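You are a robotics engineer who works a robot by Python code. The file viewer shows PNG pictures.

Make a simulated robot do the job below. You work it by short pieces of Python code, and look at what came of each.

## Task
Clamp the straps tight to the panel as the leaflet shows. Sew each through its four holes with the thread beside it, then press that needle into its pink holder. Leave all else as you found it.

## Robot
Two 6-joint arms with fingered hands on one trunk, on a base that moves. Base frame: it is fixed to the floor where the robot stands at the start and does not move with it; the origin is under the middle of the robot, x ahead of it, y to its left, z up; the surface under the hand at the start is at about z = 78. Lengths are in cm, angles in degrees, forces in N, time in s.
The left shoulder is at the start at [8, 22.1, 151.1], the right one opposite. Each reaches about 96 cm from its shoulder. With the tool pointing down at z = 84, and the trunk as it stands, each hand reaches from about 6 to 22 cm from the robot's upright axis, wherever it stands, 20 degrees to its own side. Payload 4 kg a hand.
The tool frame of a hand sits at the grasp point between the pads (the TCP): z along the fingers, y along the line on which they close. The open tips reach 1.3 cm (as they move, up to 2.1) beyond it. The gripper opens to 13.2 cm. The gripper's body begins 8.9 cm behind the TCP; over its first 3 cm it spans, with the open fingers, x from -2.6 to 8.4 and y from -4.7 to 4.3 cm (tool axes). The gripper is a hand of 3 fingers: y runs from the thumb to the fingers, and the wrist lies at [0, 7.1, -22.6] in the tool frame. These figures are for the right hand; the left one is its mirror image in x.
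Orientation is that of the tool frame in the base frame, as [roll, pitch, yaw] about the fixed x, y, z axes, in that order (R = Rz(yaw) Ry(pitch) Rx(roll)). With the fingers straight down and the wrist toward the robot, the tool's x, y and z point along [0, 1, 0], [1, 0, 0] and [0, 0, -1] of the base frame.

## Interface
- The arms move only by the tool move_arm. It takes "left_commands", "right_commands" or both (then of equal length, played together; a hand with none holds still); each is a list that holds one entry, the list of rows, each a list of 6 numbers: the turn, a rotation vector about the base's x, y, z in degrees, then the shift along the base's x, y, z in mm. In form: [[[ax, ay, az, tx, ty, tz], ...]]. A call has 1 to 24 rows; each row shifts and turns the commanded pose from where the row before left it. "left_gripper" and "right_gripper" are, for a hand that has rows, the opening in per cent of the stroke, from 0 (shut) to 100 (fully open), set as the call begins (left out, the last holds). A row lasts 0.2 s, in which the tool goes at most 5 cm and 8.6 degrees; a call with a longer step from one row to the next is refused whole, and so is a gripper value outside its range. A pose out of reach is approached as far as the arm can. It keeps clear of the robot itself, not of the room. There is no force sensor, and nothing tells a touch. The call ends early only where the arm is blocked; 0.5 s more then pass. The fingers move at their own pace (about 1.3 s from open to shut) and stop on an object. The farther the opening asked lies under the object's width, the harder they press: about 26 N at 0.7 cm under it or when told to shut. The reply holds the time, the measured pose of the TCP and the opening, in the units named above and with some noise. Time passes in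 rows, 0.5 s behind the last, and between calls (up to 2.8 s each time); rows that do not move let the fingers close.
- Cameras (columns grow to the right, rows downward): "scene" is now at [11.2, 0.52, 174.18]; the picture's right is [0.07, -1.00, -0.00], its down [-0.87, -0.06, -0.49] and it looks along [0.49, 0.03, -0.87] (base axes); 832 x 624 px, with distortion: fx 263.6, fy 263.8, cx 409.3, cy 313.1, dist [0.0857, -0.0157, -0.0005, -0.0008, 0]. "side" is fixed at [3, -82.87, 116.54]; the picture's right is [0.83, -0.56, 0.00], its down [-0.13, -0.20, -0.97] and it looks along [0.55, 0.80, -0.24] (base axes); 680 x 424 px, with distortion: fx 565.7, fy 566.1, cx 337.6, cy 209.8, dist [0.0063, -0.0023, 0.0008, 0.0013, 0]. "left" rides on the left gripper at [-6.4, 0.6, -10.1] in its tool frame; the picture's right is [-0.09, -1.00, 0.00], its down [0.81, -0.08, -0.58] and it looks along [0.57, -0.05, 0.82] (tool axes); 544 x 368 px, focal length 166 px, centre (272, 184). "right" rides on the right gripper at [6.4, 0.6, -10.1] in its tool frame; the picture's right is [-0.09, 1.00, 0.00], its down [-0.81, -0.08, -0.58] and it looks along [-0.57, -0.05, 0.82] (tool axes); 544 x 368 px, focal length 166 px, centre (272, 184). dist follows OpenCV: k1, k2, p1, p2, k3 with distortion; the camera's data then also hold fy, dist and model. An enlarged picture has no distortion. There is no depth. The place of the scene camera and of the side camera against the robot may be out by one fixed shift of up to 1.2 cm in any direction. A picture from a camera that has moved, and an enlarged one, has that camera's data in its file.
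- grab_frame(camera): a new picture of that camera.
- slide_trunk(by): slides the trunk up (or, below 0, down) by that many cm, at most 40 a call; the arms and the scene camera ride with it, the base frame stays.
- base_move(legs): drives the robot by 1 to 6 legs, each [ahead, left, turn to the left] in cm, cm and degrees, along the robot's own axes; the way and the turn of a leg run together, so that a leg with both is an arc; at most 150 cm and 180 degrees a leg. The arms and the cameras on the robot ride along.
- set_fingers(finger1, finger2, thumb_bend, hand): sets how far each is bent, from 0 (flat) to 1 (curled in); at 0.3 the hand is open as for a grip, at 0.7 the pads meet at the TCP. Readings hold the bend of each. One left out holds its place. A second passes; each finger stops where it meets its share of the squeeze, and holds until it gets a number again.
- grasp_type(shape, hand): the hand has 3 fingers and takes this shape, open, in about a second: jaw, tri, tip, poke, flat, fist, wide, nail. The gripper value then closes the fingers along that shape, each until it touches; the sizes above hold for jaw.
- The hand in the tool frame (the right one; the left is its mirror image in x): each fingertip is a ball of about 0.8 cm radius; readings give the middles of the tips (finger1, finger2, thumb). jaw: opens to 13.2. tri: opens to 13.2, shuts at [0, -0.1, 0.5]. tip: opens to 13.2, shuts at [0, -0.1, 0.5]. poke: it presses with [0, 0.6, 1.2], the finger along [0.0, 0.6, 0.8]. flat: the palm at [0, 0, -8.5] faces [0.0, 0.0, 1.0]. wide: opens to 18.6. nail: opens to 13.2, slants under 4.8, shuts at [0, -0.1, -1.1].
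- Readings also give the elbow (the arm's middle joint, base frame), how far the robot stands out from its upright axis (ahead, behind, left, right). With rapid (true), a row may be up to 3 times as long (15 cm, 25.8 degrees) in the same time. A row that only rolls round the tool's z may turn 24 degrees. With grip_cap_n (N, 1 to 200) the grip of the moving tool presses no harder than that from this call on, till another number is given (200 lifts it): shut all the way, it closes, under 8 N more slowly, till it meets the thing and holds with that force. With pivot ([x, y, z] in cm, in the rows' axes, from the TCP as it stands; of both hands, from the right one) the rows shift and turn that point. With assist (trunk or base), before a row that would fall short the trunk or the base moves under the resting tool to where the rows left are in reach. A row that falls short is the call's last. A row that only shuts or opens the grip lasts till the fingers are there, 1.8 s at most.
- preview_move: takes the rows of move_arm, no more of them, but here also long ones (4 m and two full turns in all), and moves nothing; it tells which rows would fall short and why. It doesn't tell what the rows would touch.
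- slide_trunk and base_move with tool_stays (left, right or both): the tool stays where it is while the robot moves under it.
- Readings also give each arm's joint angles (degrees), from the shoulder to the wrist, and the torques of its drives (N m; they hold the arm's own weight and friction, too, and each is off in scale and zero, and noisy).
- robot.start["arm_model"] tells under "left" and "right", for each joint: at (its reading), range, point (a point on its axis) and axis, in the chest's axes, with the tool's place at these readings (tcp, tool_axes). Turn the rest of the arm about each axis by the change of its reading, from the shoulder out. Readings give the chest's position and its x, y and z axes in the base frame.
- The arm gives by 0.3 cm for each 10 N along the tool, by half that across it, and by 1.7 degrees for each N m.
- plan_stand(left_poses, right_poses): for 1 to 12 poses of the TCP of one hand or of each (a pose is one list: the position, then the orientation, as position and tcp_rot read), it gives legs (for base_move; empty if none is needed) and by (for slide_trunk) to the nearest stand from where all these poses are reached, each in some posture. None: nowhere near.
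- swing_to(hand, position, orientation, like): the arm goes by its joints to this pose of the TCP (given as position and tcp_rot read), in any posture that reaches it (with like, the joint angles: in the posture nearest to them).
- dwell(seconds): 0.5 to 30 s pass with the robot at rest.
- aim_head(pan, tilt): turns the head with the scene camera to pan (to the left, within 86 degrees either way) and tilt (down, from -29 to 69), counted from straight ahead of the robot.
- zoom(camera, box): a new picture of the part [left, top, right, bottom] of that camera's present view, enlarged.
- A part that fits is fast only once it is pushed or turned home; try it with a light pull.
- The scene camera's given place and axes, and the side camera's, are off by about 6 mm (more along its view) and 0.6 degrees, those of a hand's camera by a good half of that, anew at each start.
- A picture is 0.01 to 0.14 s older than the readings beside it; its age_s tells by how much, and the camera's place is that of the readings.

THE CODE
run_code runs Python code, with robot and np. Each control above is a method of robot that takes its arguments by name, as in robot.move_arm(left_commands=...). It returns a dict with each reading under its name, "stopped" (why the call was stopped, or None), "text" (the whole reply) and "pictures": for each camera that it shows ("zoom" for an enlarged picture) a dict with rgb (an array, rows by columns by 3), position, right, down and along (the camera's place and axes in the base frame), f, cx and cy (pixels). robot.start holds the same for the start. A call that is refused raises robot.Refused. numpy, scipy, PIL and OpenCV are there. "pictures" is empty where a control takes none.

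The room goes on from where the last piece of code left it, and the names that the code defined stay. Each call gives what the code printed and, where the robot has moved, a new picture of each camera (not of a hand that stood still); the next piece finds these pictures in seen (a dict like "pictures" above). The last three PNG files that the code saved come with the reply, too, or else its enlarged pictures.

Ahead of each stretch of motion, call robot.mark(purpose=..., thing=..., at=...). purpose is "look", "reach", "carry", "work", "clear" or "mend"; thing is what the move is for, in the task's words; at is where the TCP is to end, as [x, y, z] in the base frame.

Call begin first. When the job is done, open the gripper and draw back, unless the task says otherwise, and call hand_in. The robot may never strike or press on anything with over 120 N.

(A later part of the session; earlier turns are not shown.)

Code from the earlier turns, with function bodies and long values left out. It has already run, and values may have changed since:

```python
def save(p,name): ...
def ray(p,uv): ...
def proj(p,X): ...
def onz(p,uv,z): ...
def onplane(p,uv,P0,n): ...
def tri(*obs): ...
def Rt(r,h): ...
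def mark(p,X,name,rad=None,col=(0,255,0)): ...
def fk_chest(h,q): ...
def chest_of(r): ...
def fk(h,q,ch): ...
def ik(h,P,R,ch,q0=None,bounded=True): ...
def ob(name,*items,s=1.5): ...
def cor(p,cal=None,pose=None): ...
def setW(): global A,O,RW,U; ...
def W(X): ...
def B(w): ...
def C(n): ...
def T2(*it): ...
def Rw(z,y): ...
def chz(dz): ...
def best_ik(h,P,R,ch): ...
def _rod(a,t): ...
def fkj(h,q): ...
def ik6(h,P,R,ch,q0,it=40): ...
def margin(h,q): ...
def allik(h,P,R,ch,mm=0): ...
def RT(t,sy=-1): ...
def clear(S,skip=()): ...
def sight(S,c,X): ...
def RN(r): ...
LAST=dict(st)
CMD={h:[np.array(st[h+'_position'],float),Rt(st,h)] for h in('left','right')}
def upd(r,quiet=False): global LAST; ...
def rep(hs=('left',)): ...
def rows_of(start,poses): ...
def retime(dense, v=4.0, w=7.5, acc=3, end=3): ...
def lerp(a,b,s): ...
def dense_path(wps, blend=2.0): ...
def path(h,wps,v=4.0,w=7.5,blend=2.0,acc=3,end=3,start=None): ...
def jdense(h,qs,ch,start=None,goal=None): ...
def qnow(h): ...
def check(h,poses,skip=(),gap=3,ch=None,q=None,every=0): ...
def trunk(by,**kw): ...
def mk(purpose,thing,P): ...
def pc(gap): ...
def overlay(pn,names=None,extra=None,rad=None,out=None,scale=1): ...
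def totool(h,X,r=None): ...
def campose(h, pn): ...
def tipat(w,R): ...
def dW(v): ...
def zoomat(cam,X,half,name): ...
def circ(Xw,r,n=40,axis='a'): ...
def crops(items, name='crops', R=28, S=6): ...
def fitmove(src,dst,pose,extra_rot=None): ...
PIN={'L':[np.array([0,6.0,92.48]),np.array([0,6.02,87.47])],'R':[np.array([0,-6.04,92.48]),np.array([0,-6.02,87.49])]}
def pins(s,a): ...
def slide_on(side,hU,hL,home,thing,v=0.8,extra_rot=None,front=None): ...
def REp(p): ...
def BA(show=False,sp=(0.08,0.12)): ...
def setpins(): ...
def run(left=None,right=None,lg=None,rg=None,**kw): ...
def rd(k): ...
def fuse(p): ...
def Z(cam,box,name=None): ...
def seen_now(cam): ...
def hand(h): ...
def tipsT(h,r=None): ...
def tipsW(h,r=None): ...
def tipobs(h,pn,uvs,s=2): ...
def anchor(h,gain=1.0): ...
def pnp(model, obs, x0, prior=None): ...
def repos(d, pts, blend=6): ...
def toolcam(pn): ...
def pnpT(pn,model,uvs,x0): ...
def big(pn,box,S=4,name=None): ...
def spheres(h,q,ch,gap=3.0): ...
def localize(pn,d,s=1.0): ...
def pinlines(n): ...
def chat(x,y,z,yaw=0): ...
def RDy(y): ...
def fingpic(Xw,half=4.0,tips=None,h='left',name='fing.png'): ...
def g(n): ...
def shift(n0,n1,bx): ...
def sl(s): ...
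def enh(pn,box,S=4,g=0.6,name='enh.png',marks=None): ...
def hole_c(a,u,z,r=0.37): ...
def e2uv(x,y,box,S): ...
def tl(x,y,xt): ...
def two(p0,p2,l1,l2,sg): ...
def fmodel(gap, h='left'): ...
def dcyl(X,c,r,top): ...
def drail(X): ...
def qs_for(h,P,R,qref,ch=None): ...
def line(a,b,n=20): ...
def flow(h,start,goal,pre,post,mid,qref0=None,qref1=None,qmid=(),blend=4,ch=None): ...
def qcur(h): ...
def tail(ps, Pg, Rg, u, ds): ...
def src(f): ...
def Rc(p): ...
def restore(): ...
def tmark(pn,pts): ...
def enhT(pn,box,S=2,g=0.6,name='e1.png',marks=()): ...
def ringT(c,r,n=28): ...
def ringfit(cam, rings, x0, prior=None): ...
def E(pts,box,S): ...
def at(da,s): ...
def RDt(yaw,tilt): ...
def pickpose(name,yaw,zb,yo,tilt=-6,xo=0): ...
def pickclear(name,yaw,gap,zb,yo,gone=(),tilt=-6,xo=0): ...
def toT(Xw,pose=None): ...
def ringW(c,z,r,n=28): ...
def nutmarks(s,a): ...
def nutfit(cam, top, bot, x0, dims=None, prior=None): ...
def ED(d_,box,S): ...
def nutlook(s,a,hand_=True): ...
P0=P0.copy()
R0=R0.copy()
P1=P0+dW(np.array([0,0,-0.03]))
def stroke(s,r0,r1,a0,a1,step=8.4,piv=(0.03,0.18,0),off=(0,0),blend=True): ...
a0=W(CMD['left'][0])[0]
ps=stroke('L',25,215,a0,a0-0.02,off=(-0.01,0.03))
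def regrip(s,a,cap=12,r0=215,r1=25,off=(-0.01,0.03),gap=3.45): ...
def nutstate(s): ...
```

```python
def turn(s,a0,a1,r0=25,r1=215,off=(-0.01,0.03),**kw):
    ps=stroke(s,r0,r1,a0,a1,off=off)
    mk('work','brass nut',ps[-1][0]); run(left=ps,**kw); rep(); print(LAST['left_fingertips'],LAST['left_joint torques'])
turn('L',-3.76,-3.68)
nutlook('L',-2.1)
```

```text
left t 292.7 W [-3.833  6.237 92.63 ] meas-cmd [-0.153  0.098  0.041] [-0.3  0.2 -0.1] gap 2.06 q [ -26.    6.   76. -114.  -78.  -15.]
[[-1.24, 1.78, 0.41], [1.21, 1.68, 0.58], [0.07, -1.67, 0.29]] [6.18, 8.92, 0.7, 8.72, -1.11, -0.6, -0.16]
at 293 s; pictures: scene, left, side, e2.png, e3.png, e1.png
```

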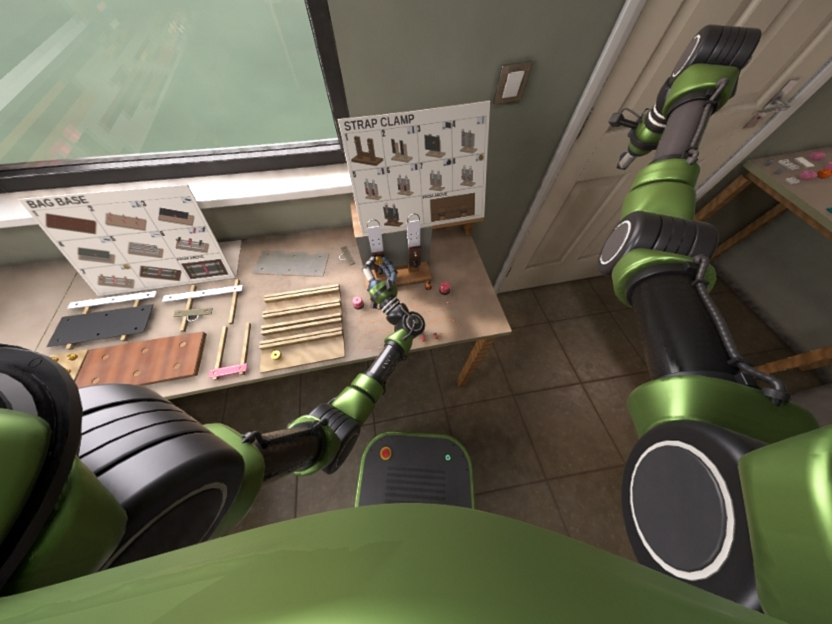

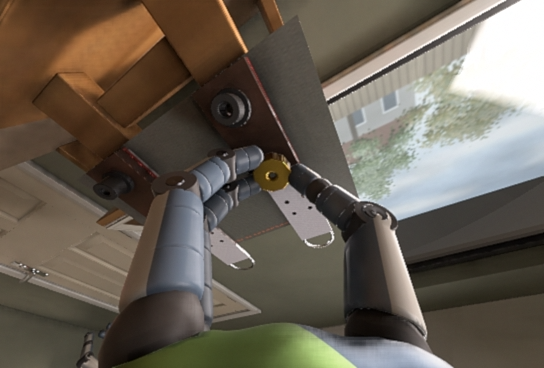

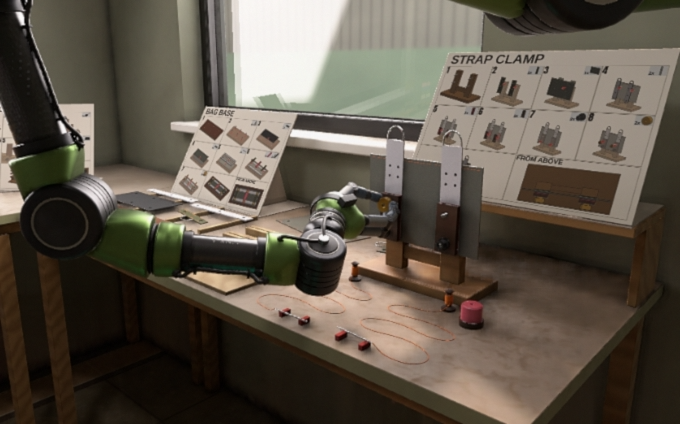

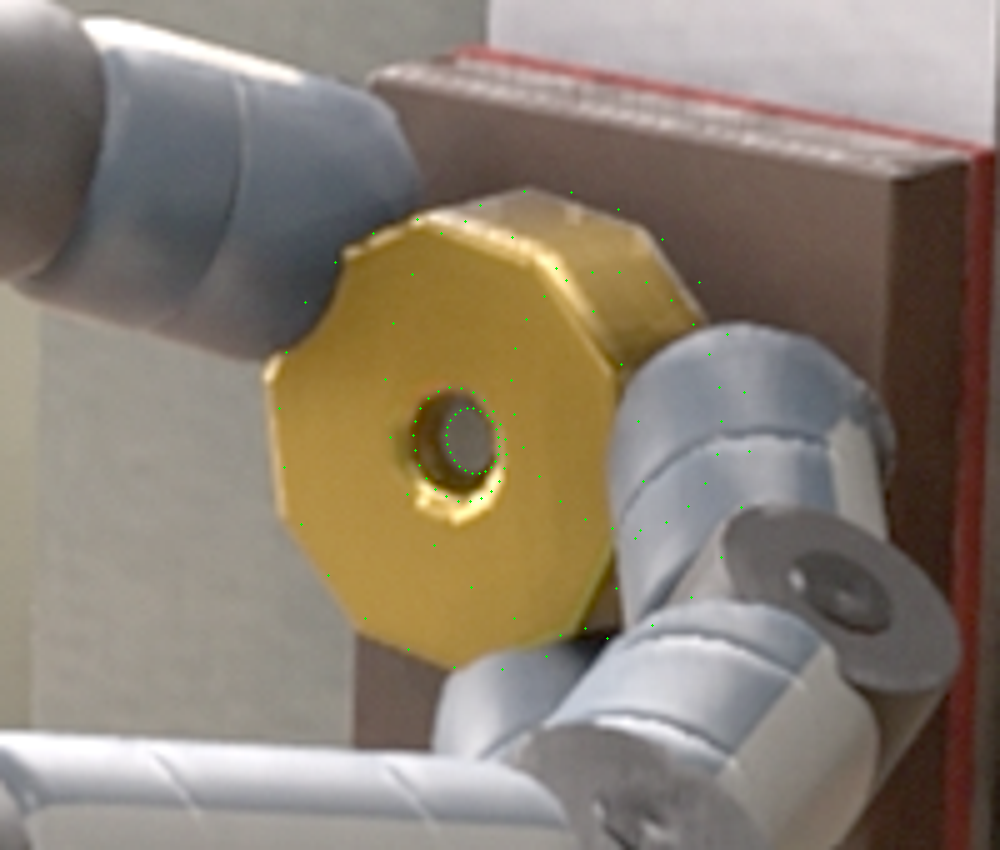

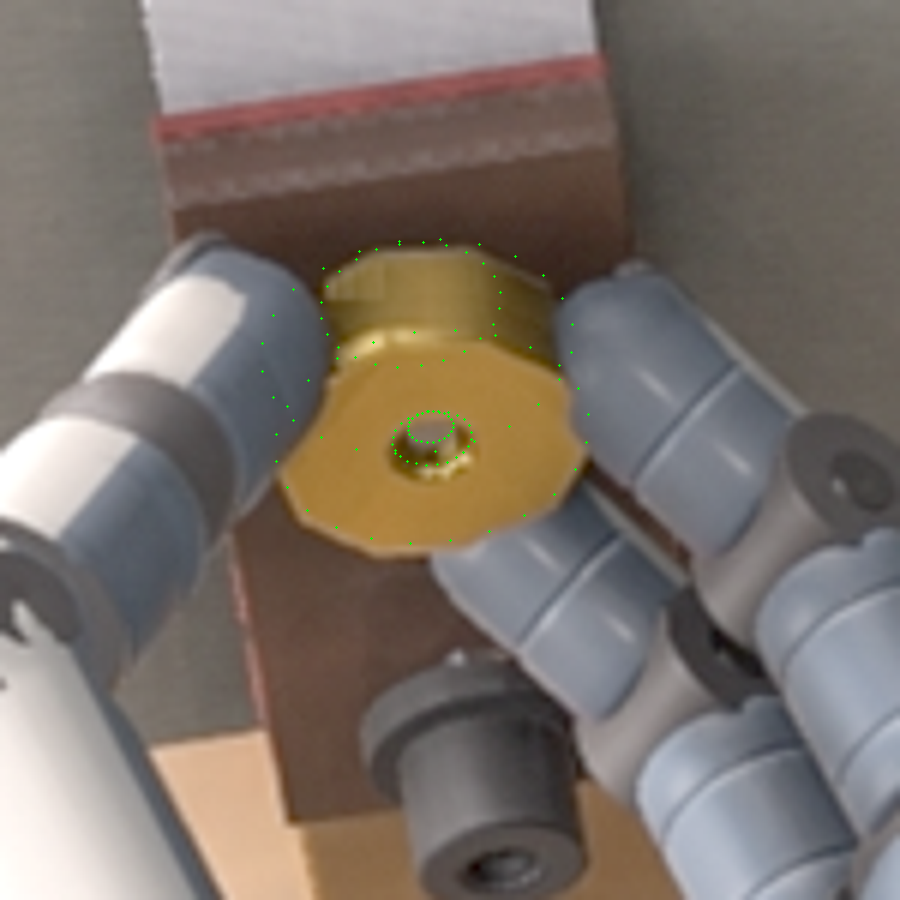

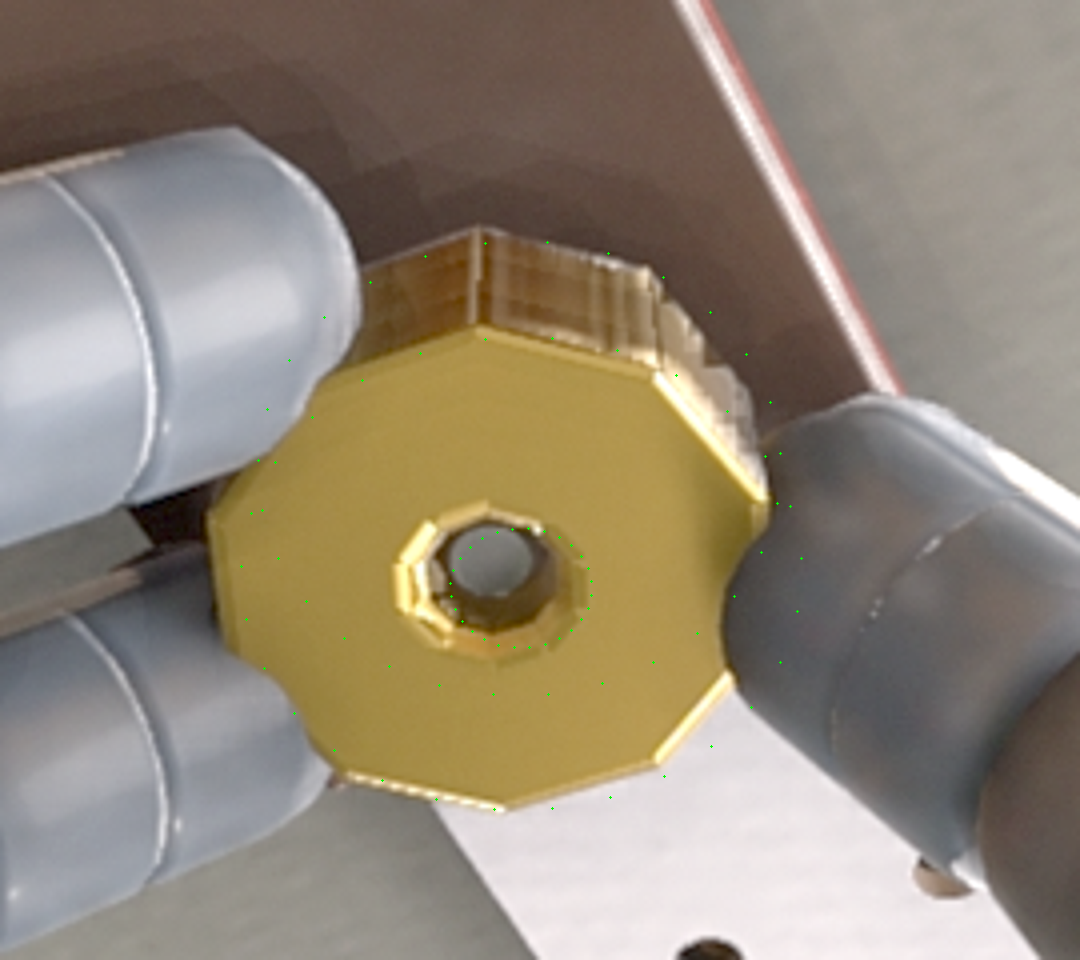

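```python
OFF=(-0.06,0.0)
regrip('L',-3.68,cap=18,off=OFF); rep()
Z('left',[222,115,322,215],'k_l0'); enhT('k_l0',[150,80,420,320],4,g=0.6,name='e0.png')
turn('L',-3.66,-3.6,off=OFF)
nutstate('L'); enh('k_s',[260,120,460,290],5,name='e2.png',marks=nutmarks('L',-2.1),g=0.6); enhT('k_l',[150,80,420,320],4,g=0.6)
```

```text
left t 299.2 W [-3.814  5.728 92.41 ] meas-cmd [-0.134 -0.02  -0.021] [-0.   0.1  0. ] gap 2.18 q [-11.  -5. 100.  31. -24.  39.]
left t 304.9 W [-3.6    6.139 92.49 ] meas-cmd [ 0.     0.05  -0.069] [-0.3  0.2 -0. ] gap 2.13 q [ -26.    6.   76. -114.  -79.  -15.]
[[-1.19, 1.71, 0.5], [1.13, 1.59, 0.39], [-0.02, -1.72, 0.26]] [4.6, 9.57, 0.74, 8.57, -1.09, -0.34, 0.08]
at 305 s; pictures: scene, side, k_l.png, e2.png, e1.png
```

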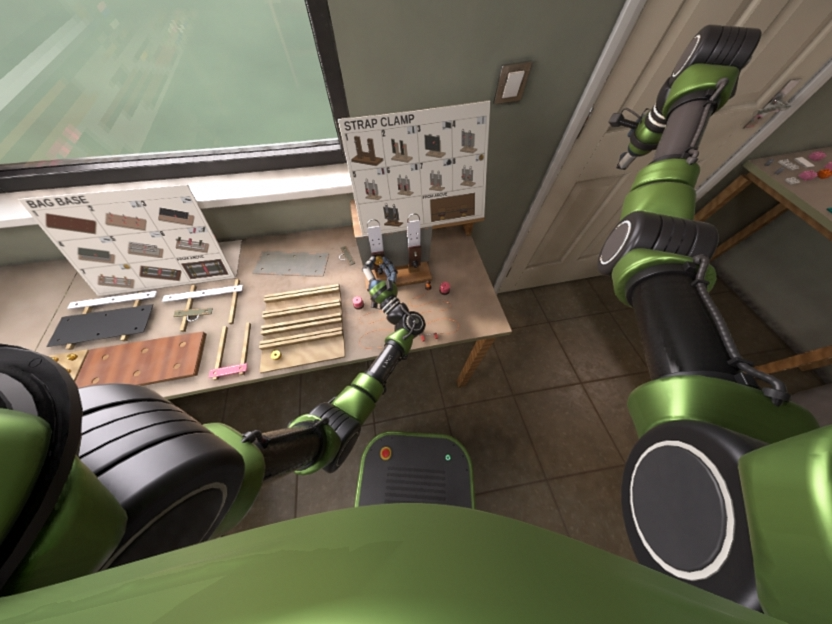

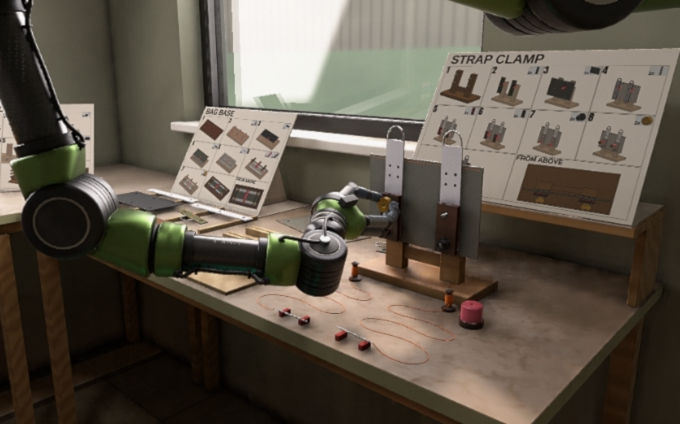

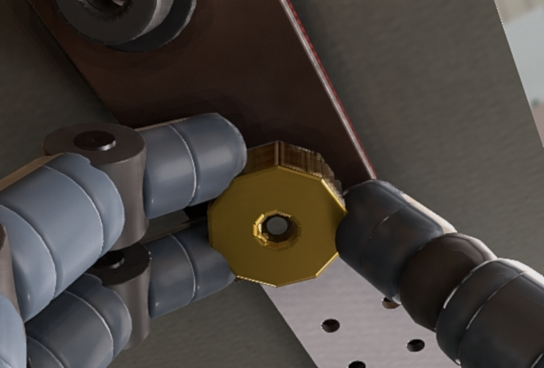

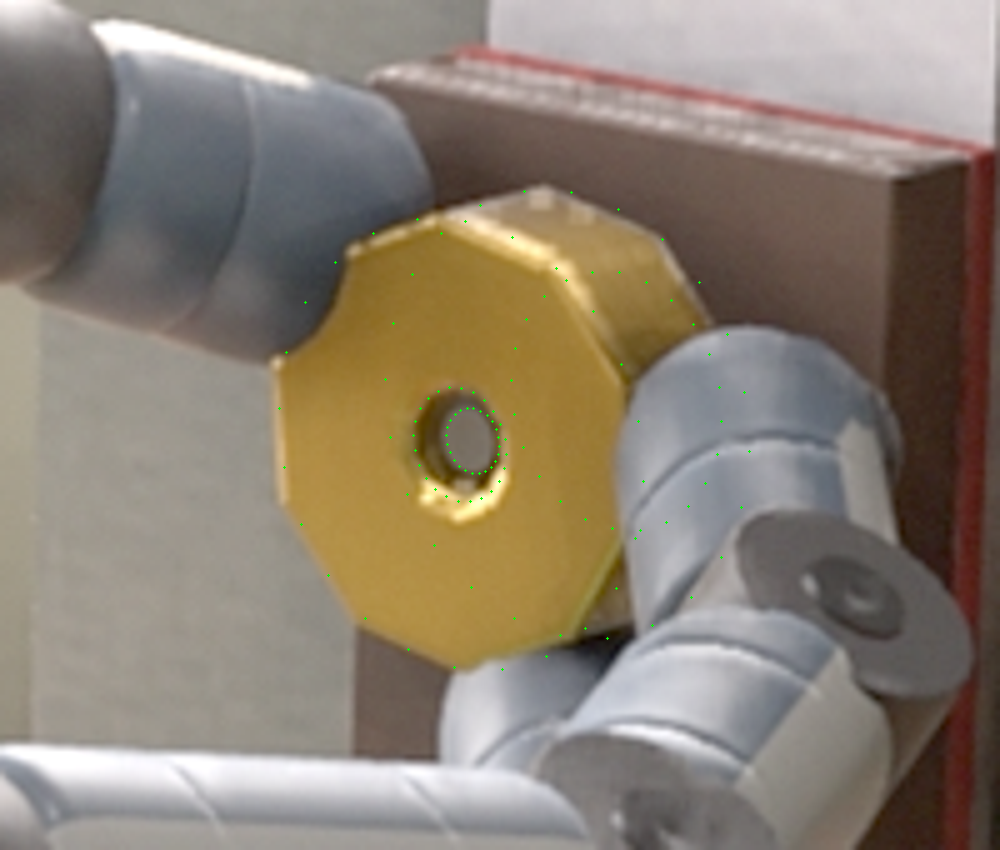

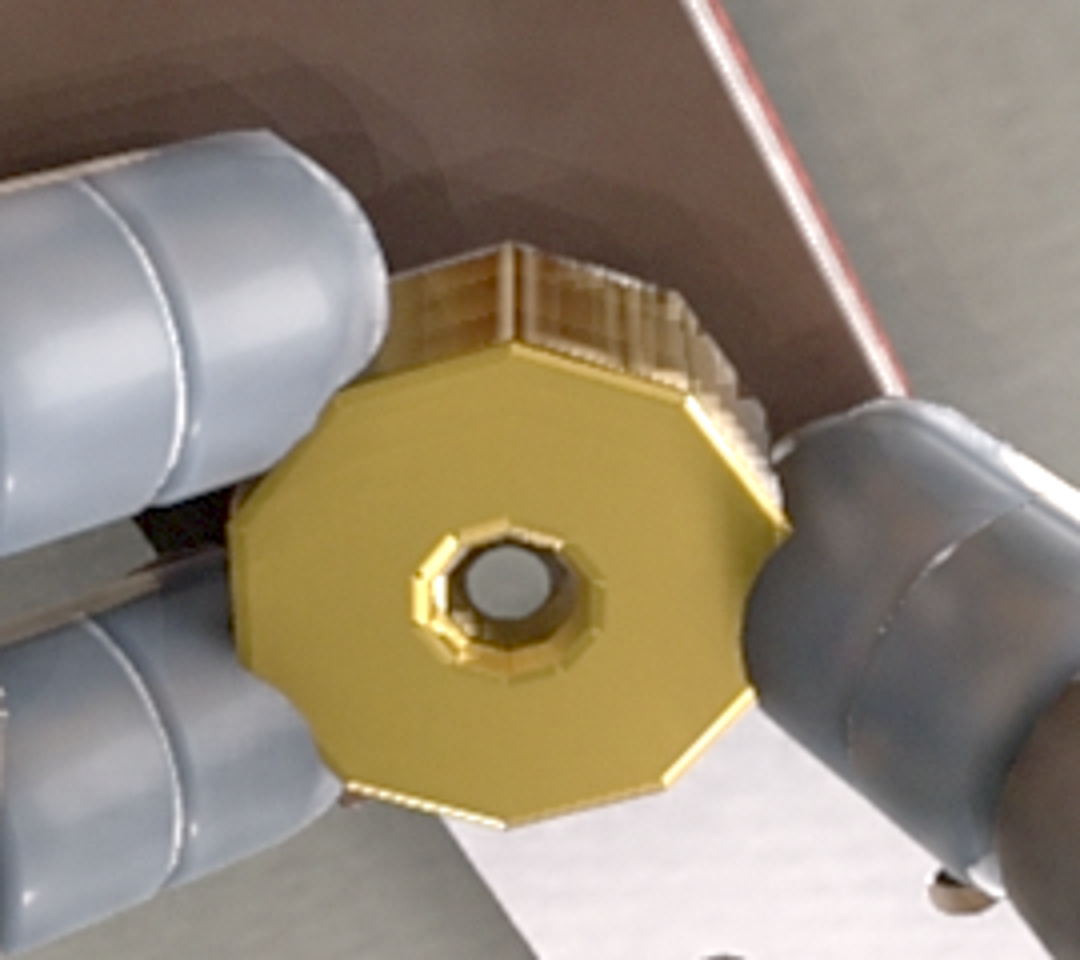

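```python
regrip('L',-3.62,cap=18,off=OFF); rep()
turn('L',-3.6,-3.55,off=OFF)
nutstate('L'); enh('k_s',[260,120,460,290],5,name='e2.png',marks=nutmarks('L',-2.1),g=0.6); enhT('k_l',[150,80,420,320],4,g=0.6)
```

```text
left t 311.2 W [-3.773  5.769 92.66 ] meas-cmd [-0.153  0.021  0.229] [-0.2  0.  -0.3] gap 2.1 q [-11.  -5. 100.  32. -24.  38.]
left t 316.6 W [-3.585  6.156 92.63 ] meas-cmd [-0.035  0.067  0.071] [-0.2 -0.1  0.1] gap 2.11 q [ -26.    6.   76. -114.  -79.  -15.]
[[-1.21, 1.65, 0.4], [1.16, 1.63, 0.46], [0.05, -1.74, 0.29]] [6.26, 9.69, 0.62, 9.07, -1.54, -1.48, 0.07]
at 317 s; pictures: scene, side, k_l.png, e2.png, e1.png
```

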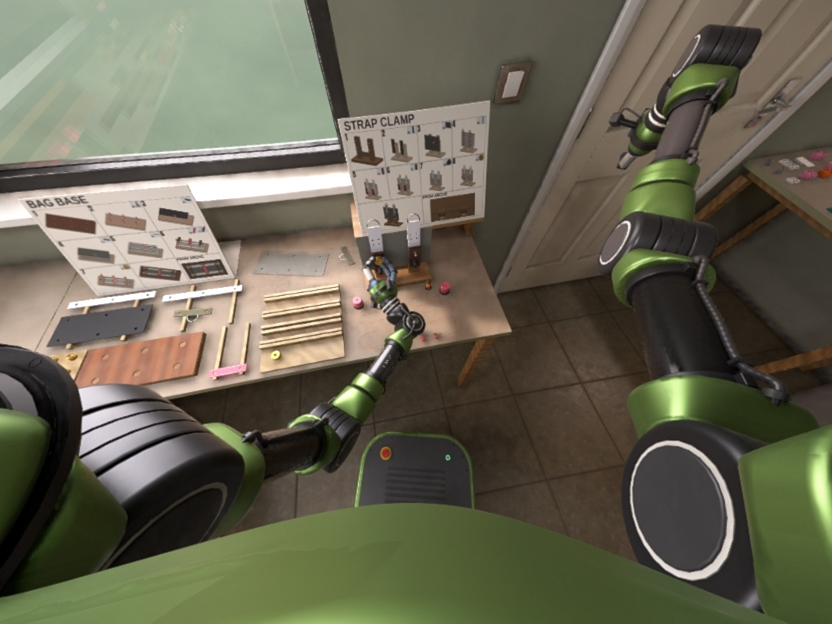

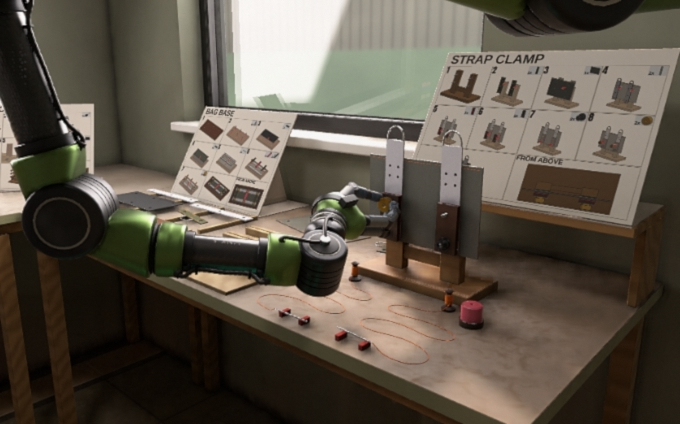

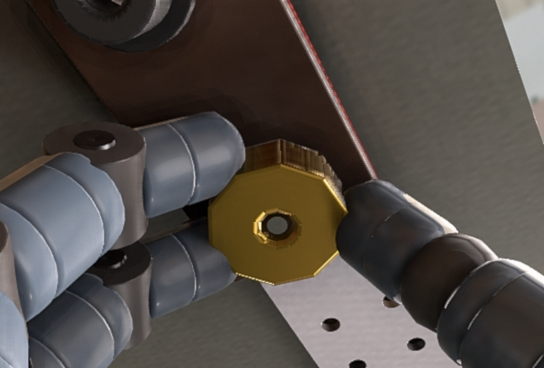

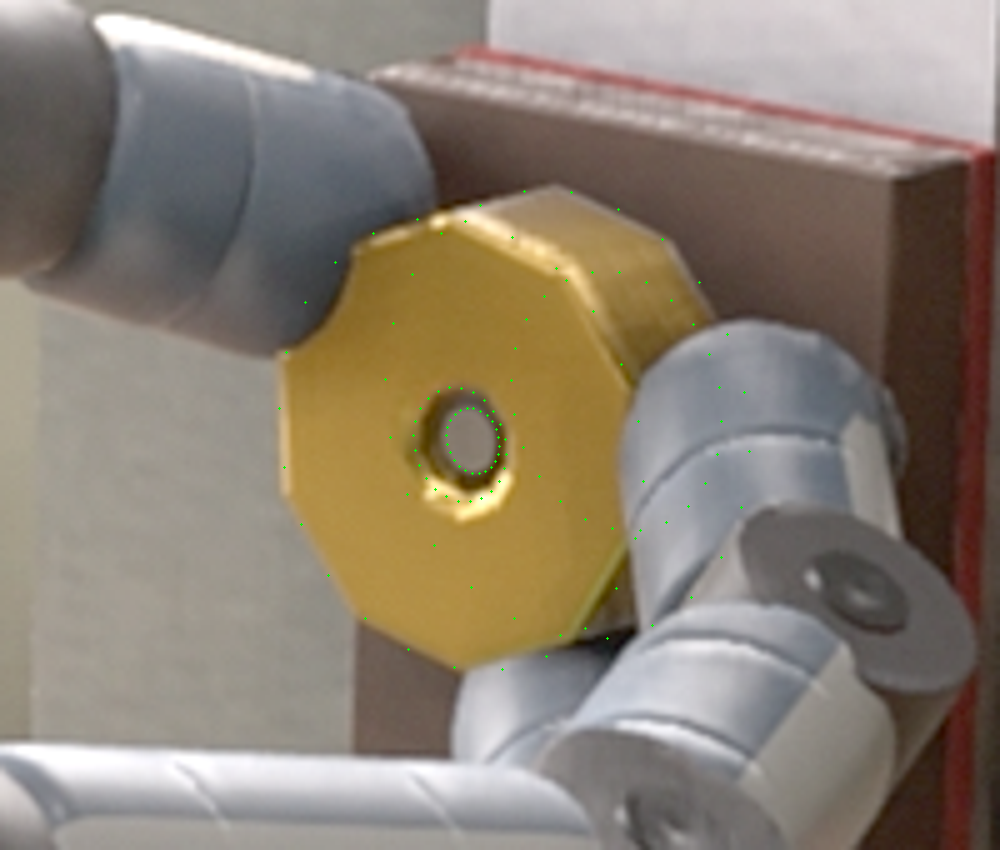

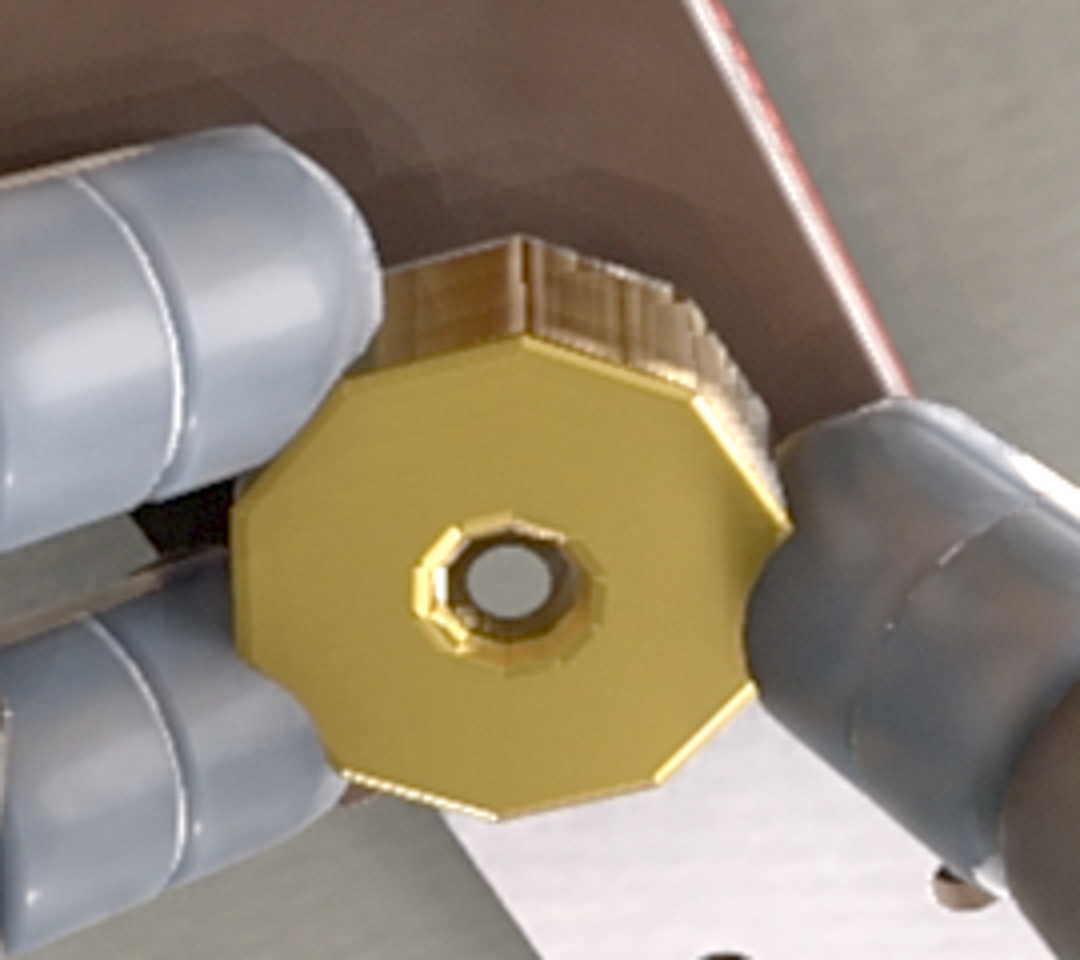

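```python
OFF=(-0.06,-0.03)
regrip('L',-3.7,cap=18,off=OFF); rep()
turn('L',-3.68,-3.62,off=OFF)
nutstate('L'); enh('k_s',[260,120,460,290],5,name='e2.png',marks=nutmarks('L',-2.1),g=0.6); enhT('k_l',[150,80,420,320],4,g=0.6)
```

```text
left t 322.3 W [-3.887  5.766 92.44 ] meas-cmd [-0.187  0.018  0.039] [-0.  -0.  -0.2] gap 2.06 q [-11.  -5. 100.  31. -24.  38.]
left t 328.4 W [-3.777  6.13  92.64 ] meas-cmd [-0.157  0.042  0.111] [-0.4  0.1  0.1] gap 1.95 q [ -26.    6.   76. -114.  -79.  -15.]
[[-1.23, 1.72, 0.55], [1.24, 1.6, 0.51], [0.02, -1.8, 0.35]] [6.05, 10.83, 0.64, 9.94, -1.51, -0.98, 0.1]
at 328 s; pictures: scene, side, k_l.png, e2.png, e1.png
```

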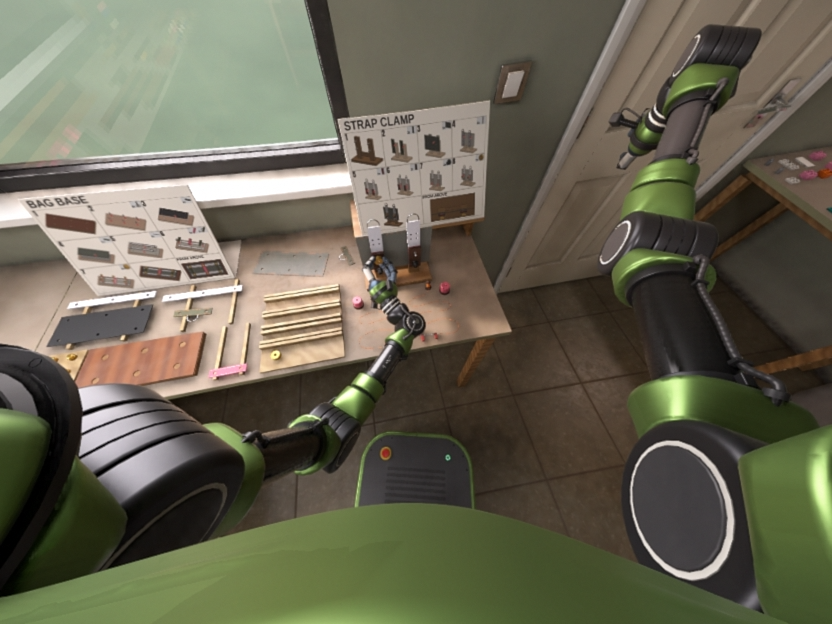

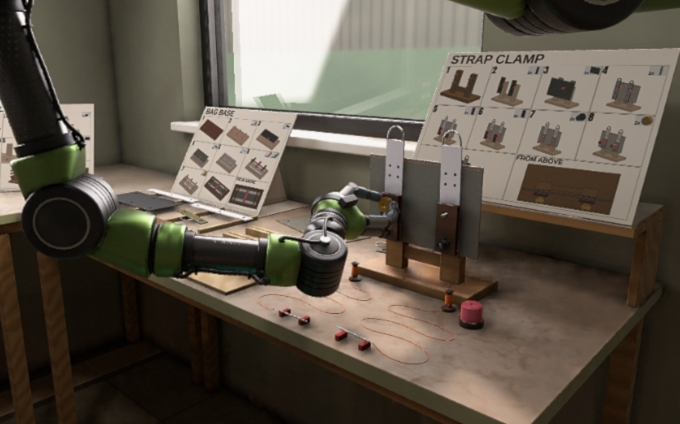

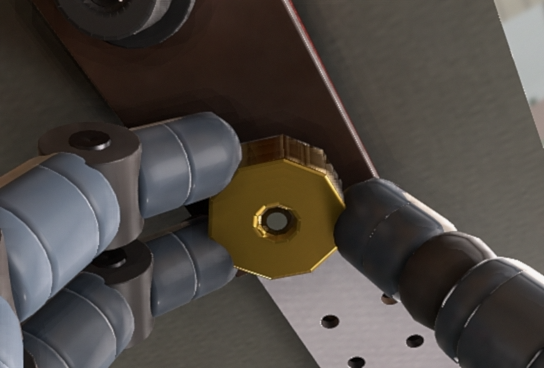

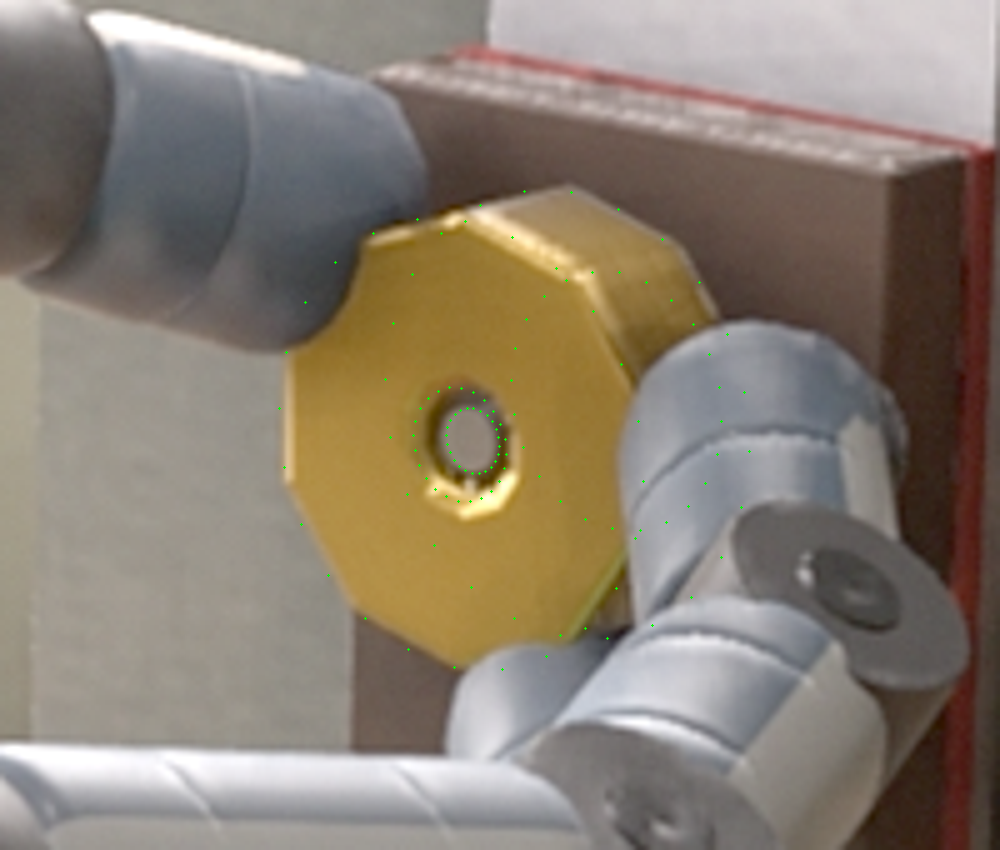

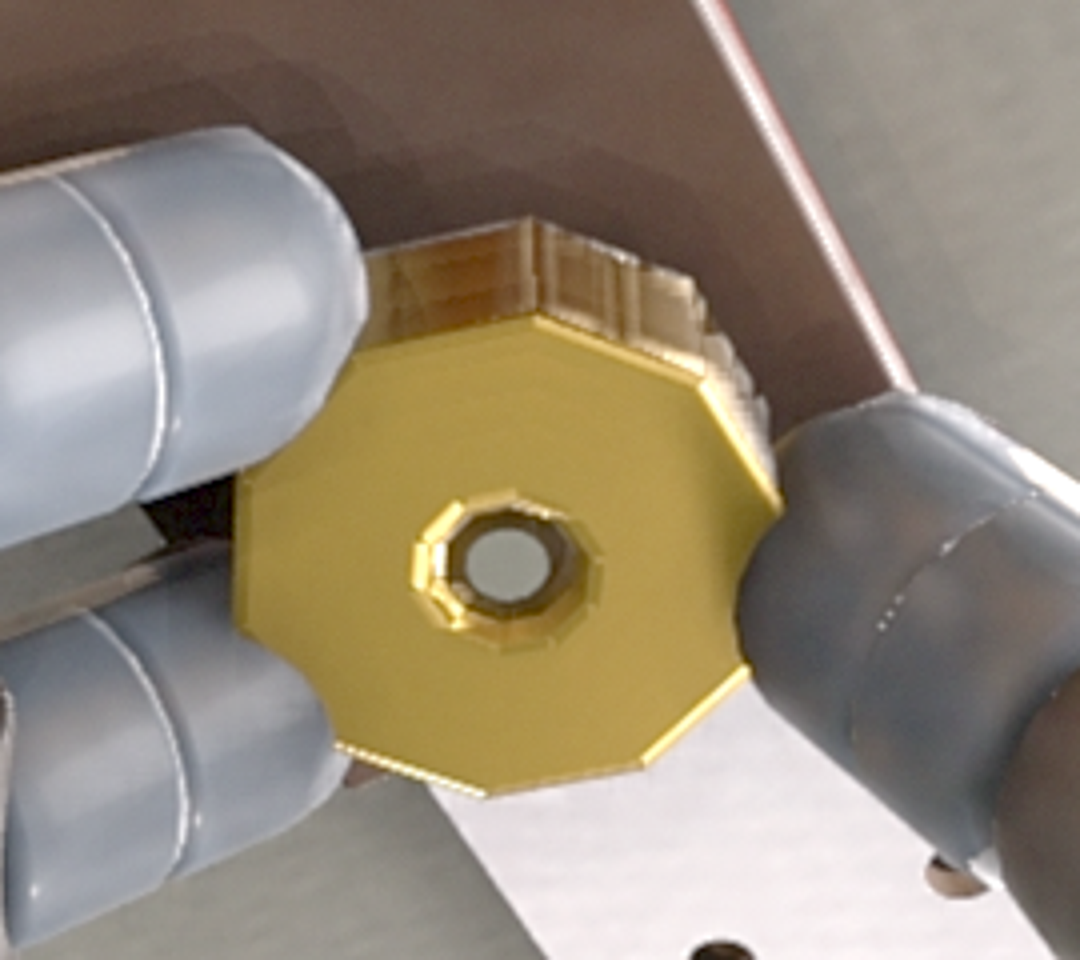

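```python
regrip('L',-3.66,cap=18,off=OFF); rep()
turn('L',-3.63,-3.58,off=OFF)
nutstate('L'); enh('k_s',[260,120,460,290],5,name='e2.png',marks=nutmarks('L',-2.1),g=0.6); enhT('k_l',[150,80,420,320],4,g=0.6)
```

```text
left t 335.3 W [-3.732  5.852 92.66 ] meas-cmd [-0.072  0.104  0.259] [-0.6  0.1 -0.4] gap 2.15 q [-11.  -5. 101.  32. -24.  37.]
left t 340.7 W [-3.713  5.971 92.61 ] meas-cmd [-0.133 -0.118  0.081] [-0.7 -0.1  0.3] gap 2.03 q [ -26.    6.   76. -114.  -79.  -15.]
[[-1.19, 1.62, 0.54], [1.22, 1.43, 0.4], [0.0, -1.77, 0.35]] [7.94, 8.14, 0.81, 8.54, -1.09, -1.62, -0.27]
at 341 s; pictures: scene, side, k_l.png, e2.png, e1.png
```

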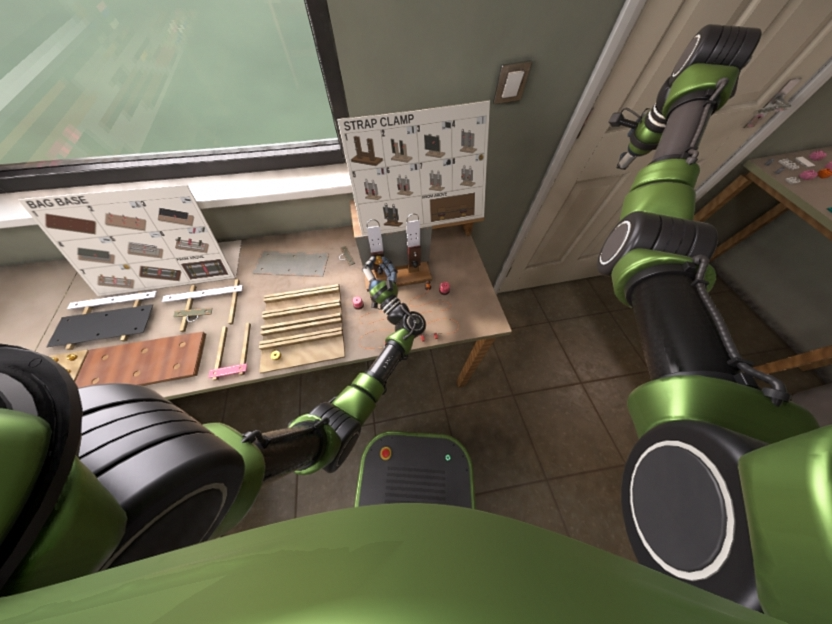

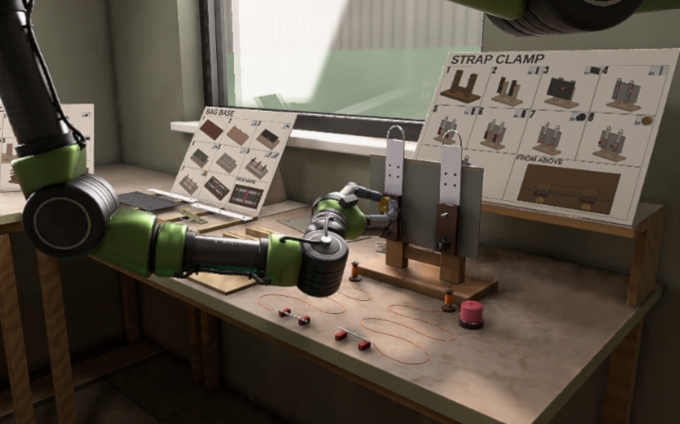

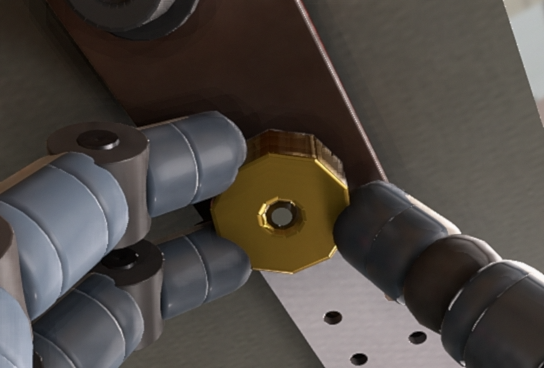

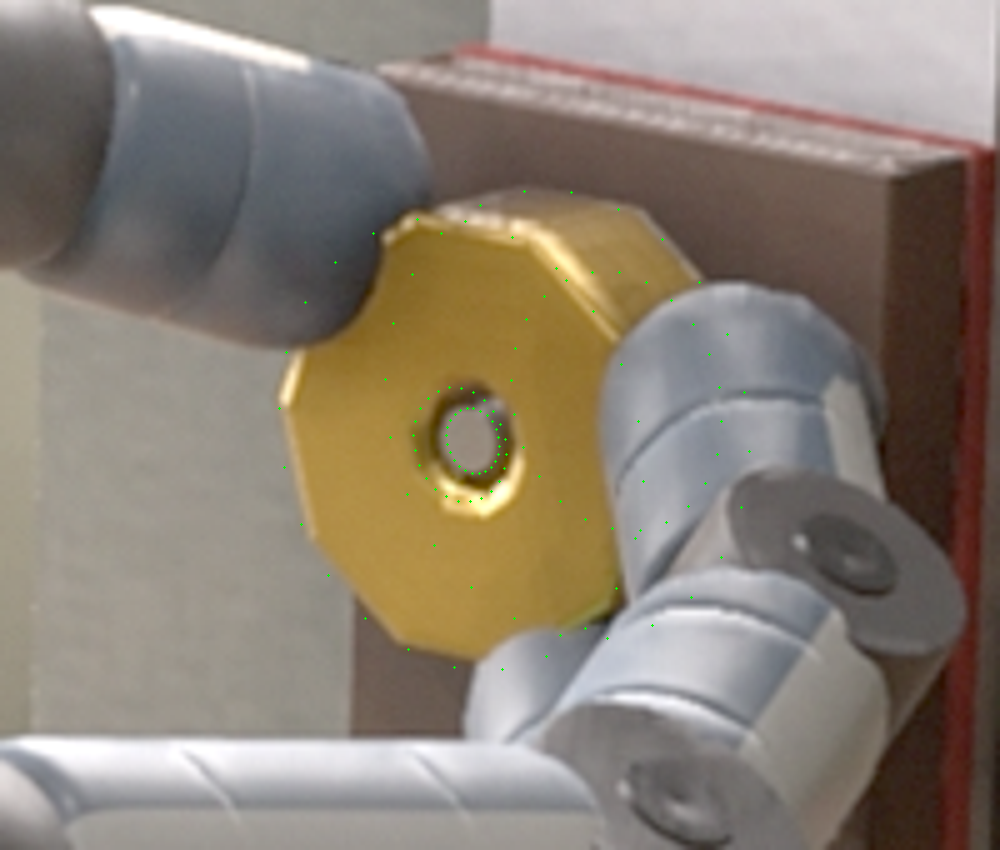

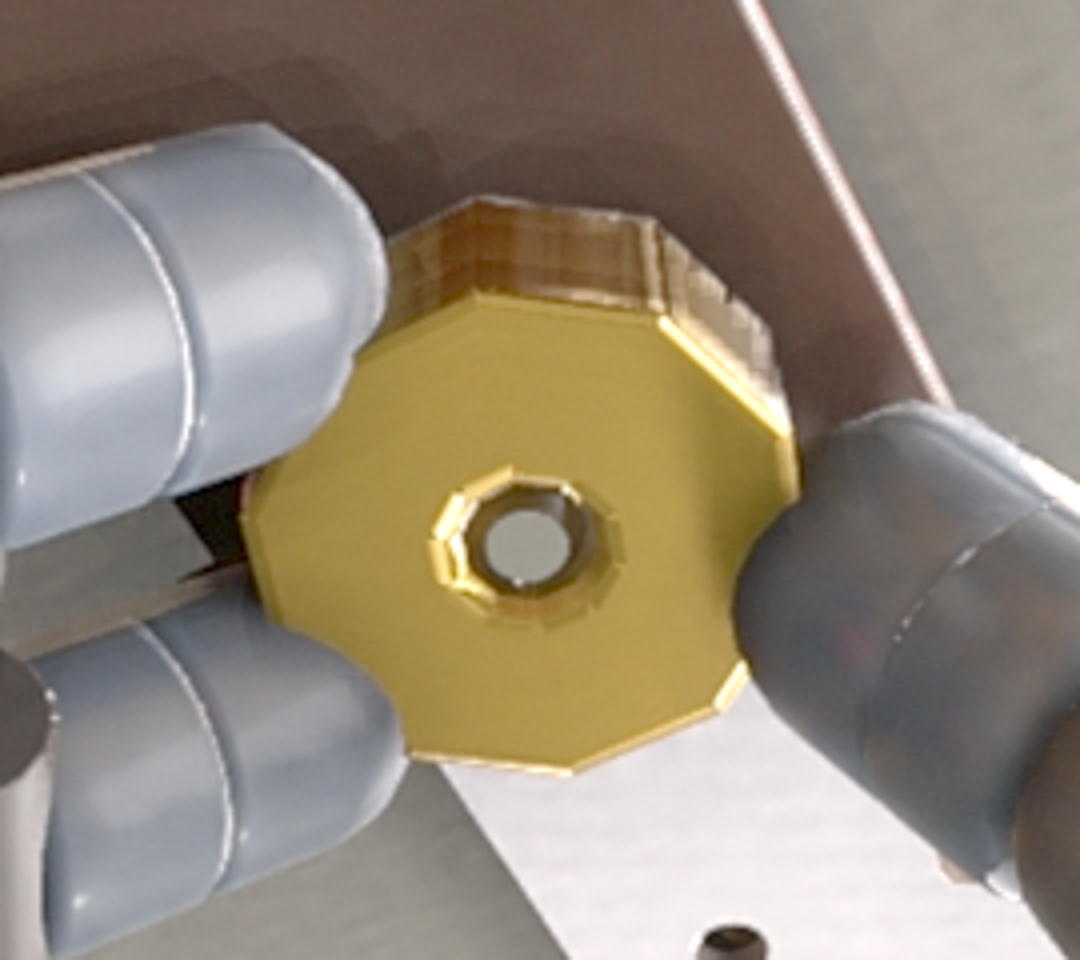

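```python
regrip('L',-3.6,cap=26,off=OFF,r1=155); rep()
nutstate('L'); enh('k_s',[260,120,460,290],5,name='e3.png',marks=nutmarks('L',-2.1),g=0.6)
turn('L',-3.58,-3.56,r0=155,r1=205,off=OFF)
nutstate('L'); enh('k_s',[260,120,460,290],5,name='e2.png',marks=nutmarks('L',-2.1),g=0.6); enhT('k_l',[150,80,420,320],4,g=0.6)
```

```text
left t 344.7 W [-3.704  6.051 92.44 ] meas-cmd [-0.104 -0.024  0.093] [-0.3  0.2  0.1] gap 2.07 q [-27.   5.  89. -73. -80.  12.]
left t 346.7 W [-3.651  6.182 92.73 ] meas-cmd [-0.091  0.082  0.231] [-0.7  0.1  0.1] gap 2.06 q [ -27.    6.   78. -107.  -80.  -10.]
[[-1.24, 1.82, 0.44], [1.17, 1.55, 0.47], [0.01, -1.57, 0.17]] [5.29, 6.8, 0.64, 7.15, -0.77, -0.76, -0.44]
at 347 s; pictures: scene, left, side, k_l.png, e2.png, e1.png
```

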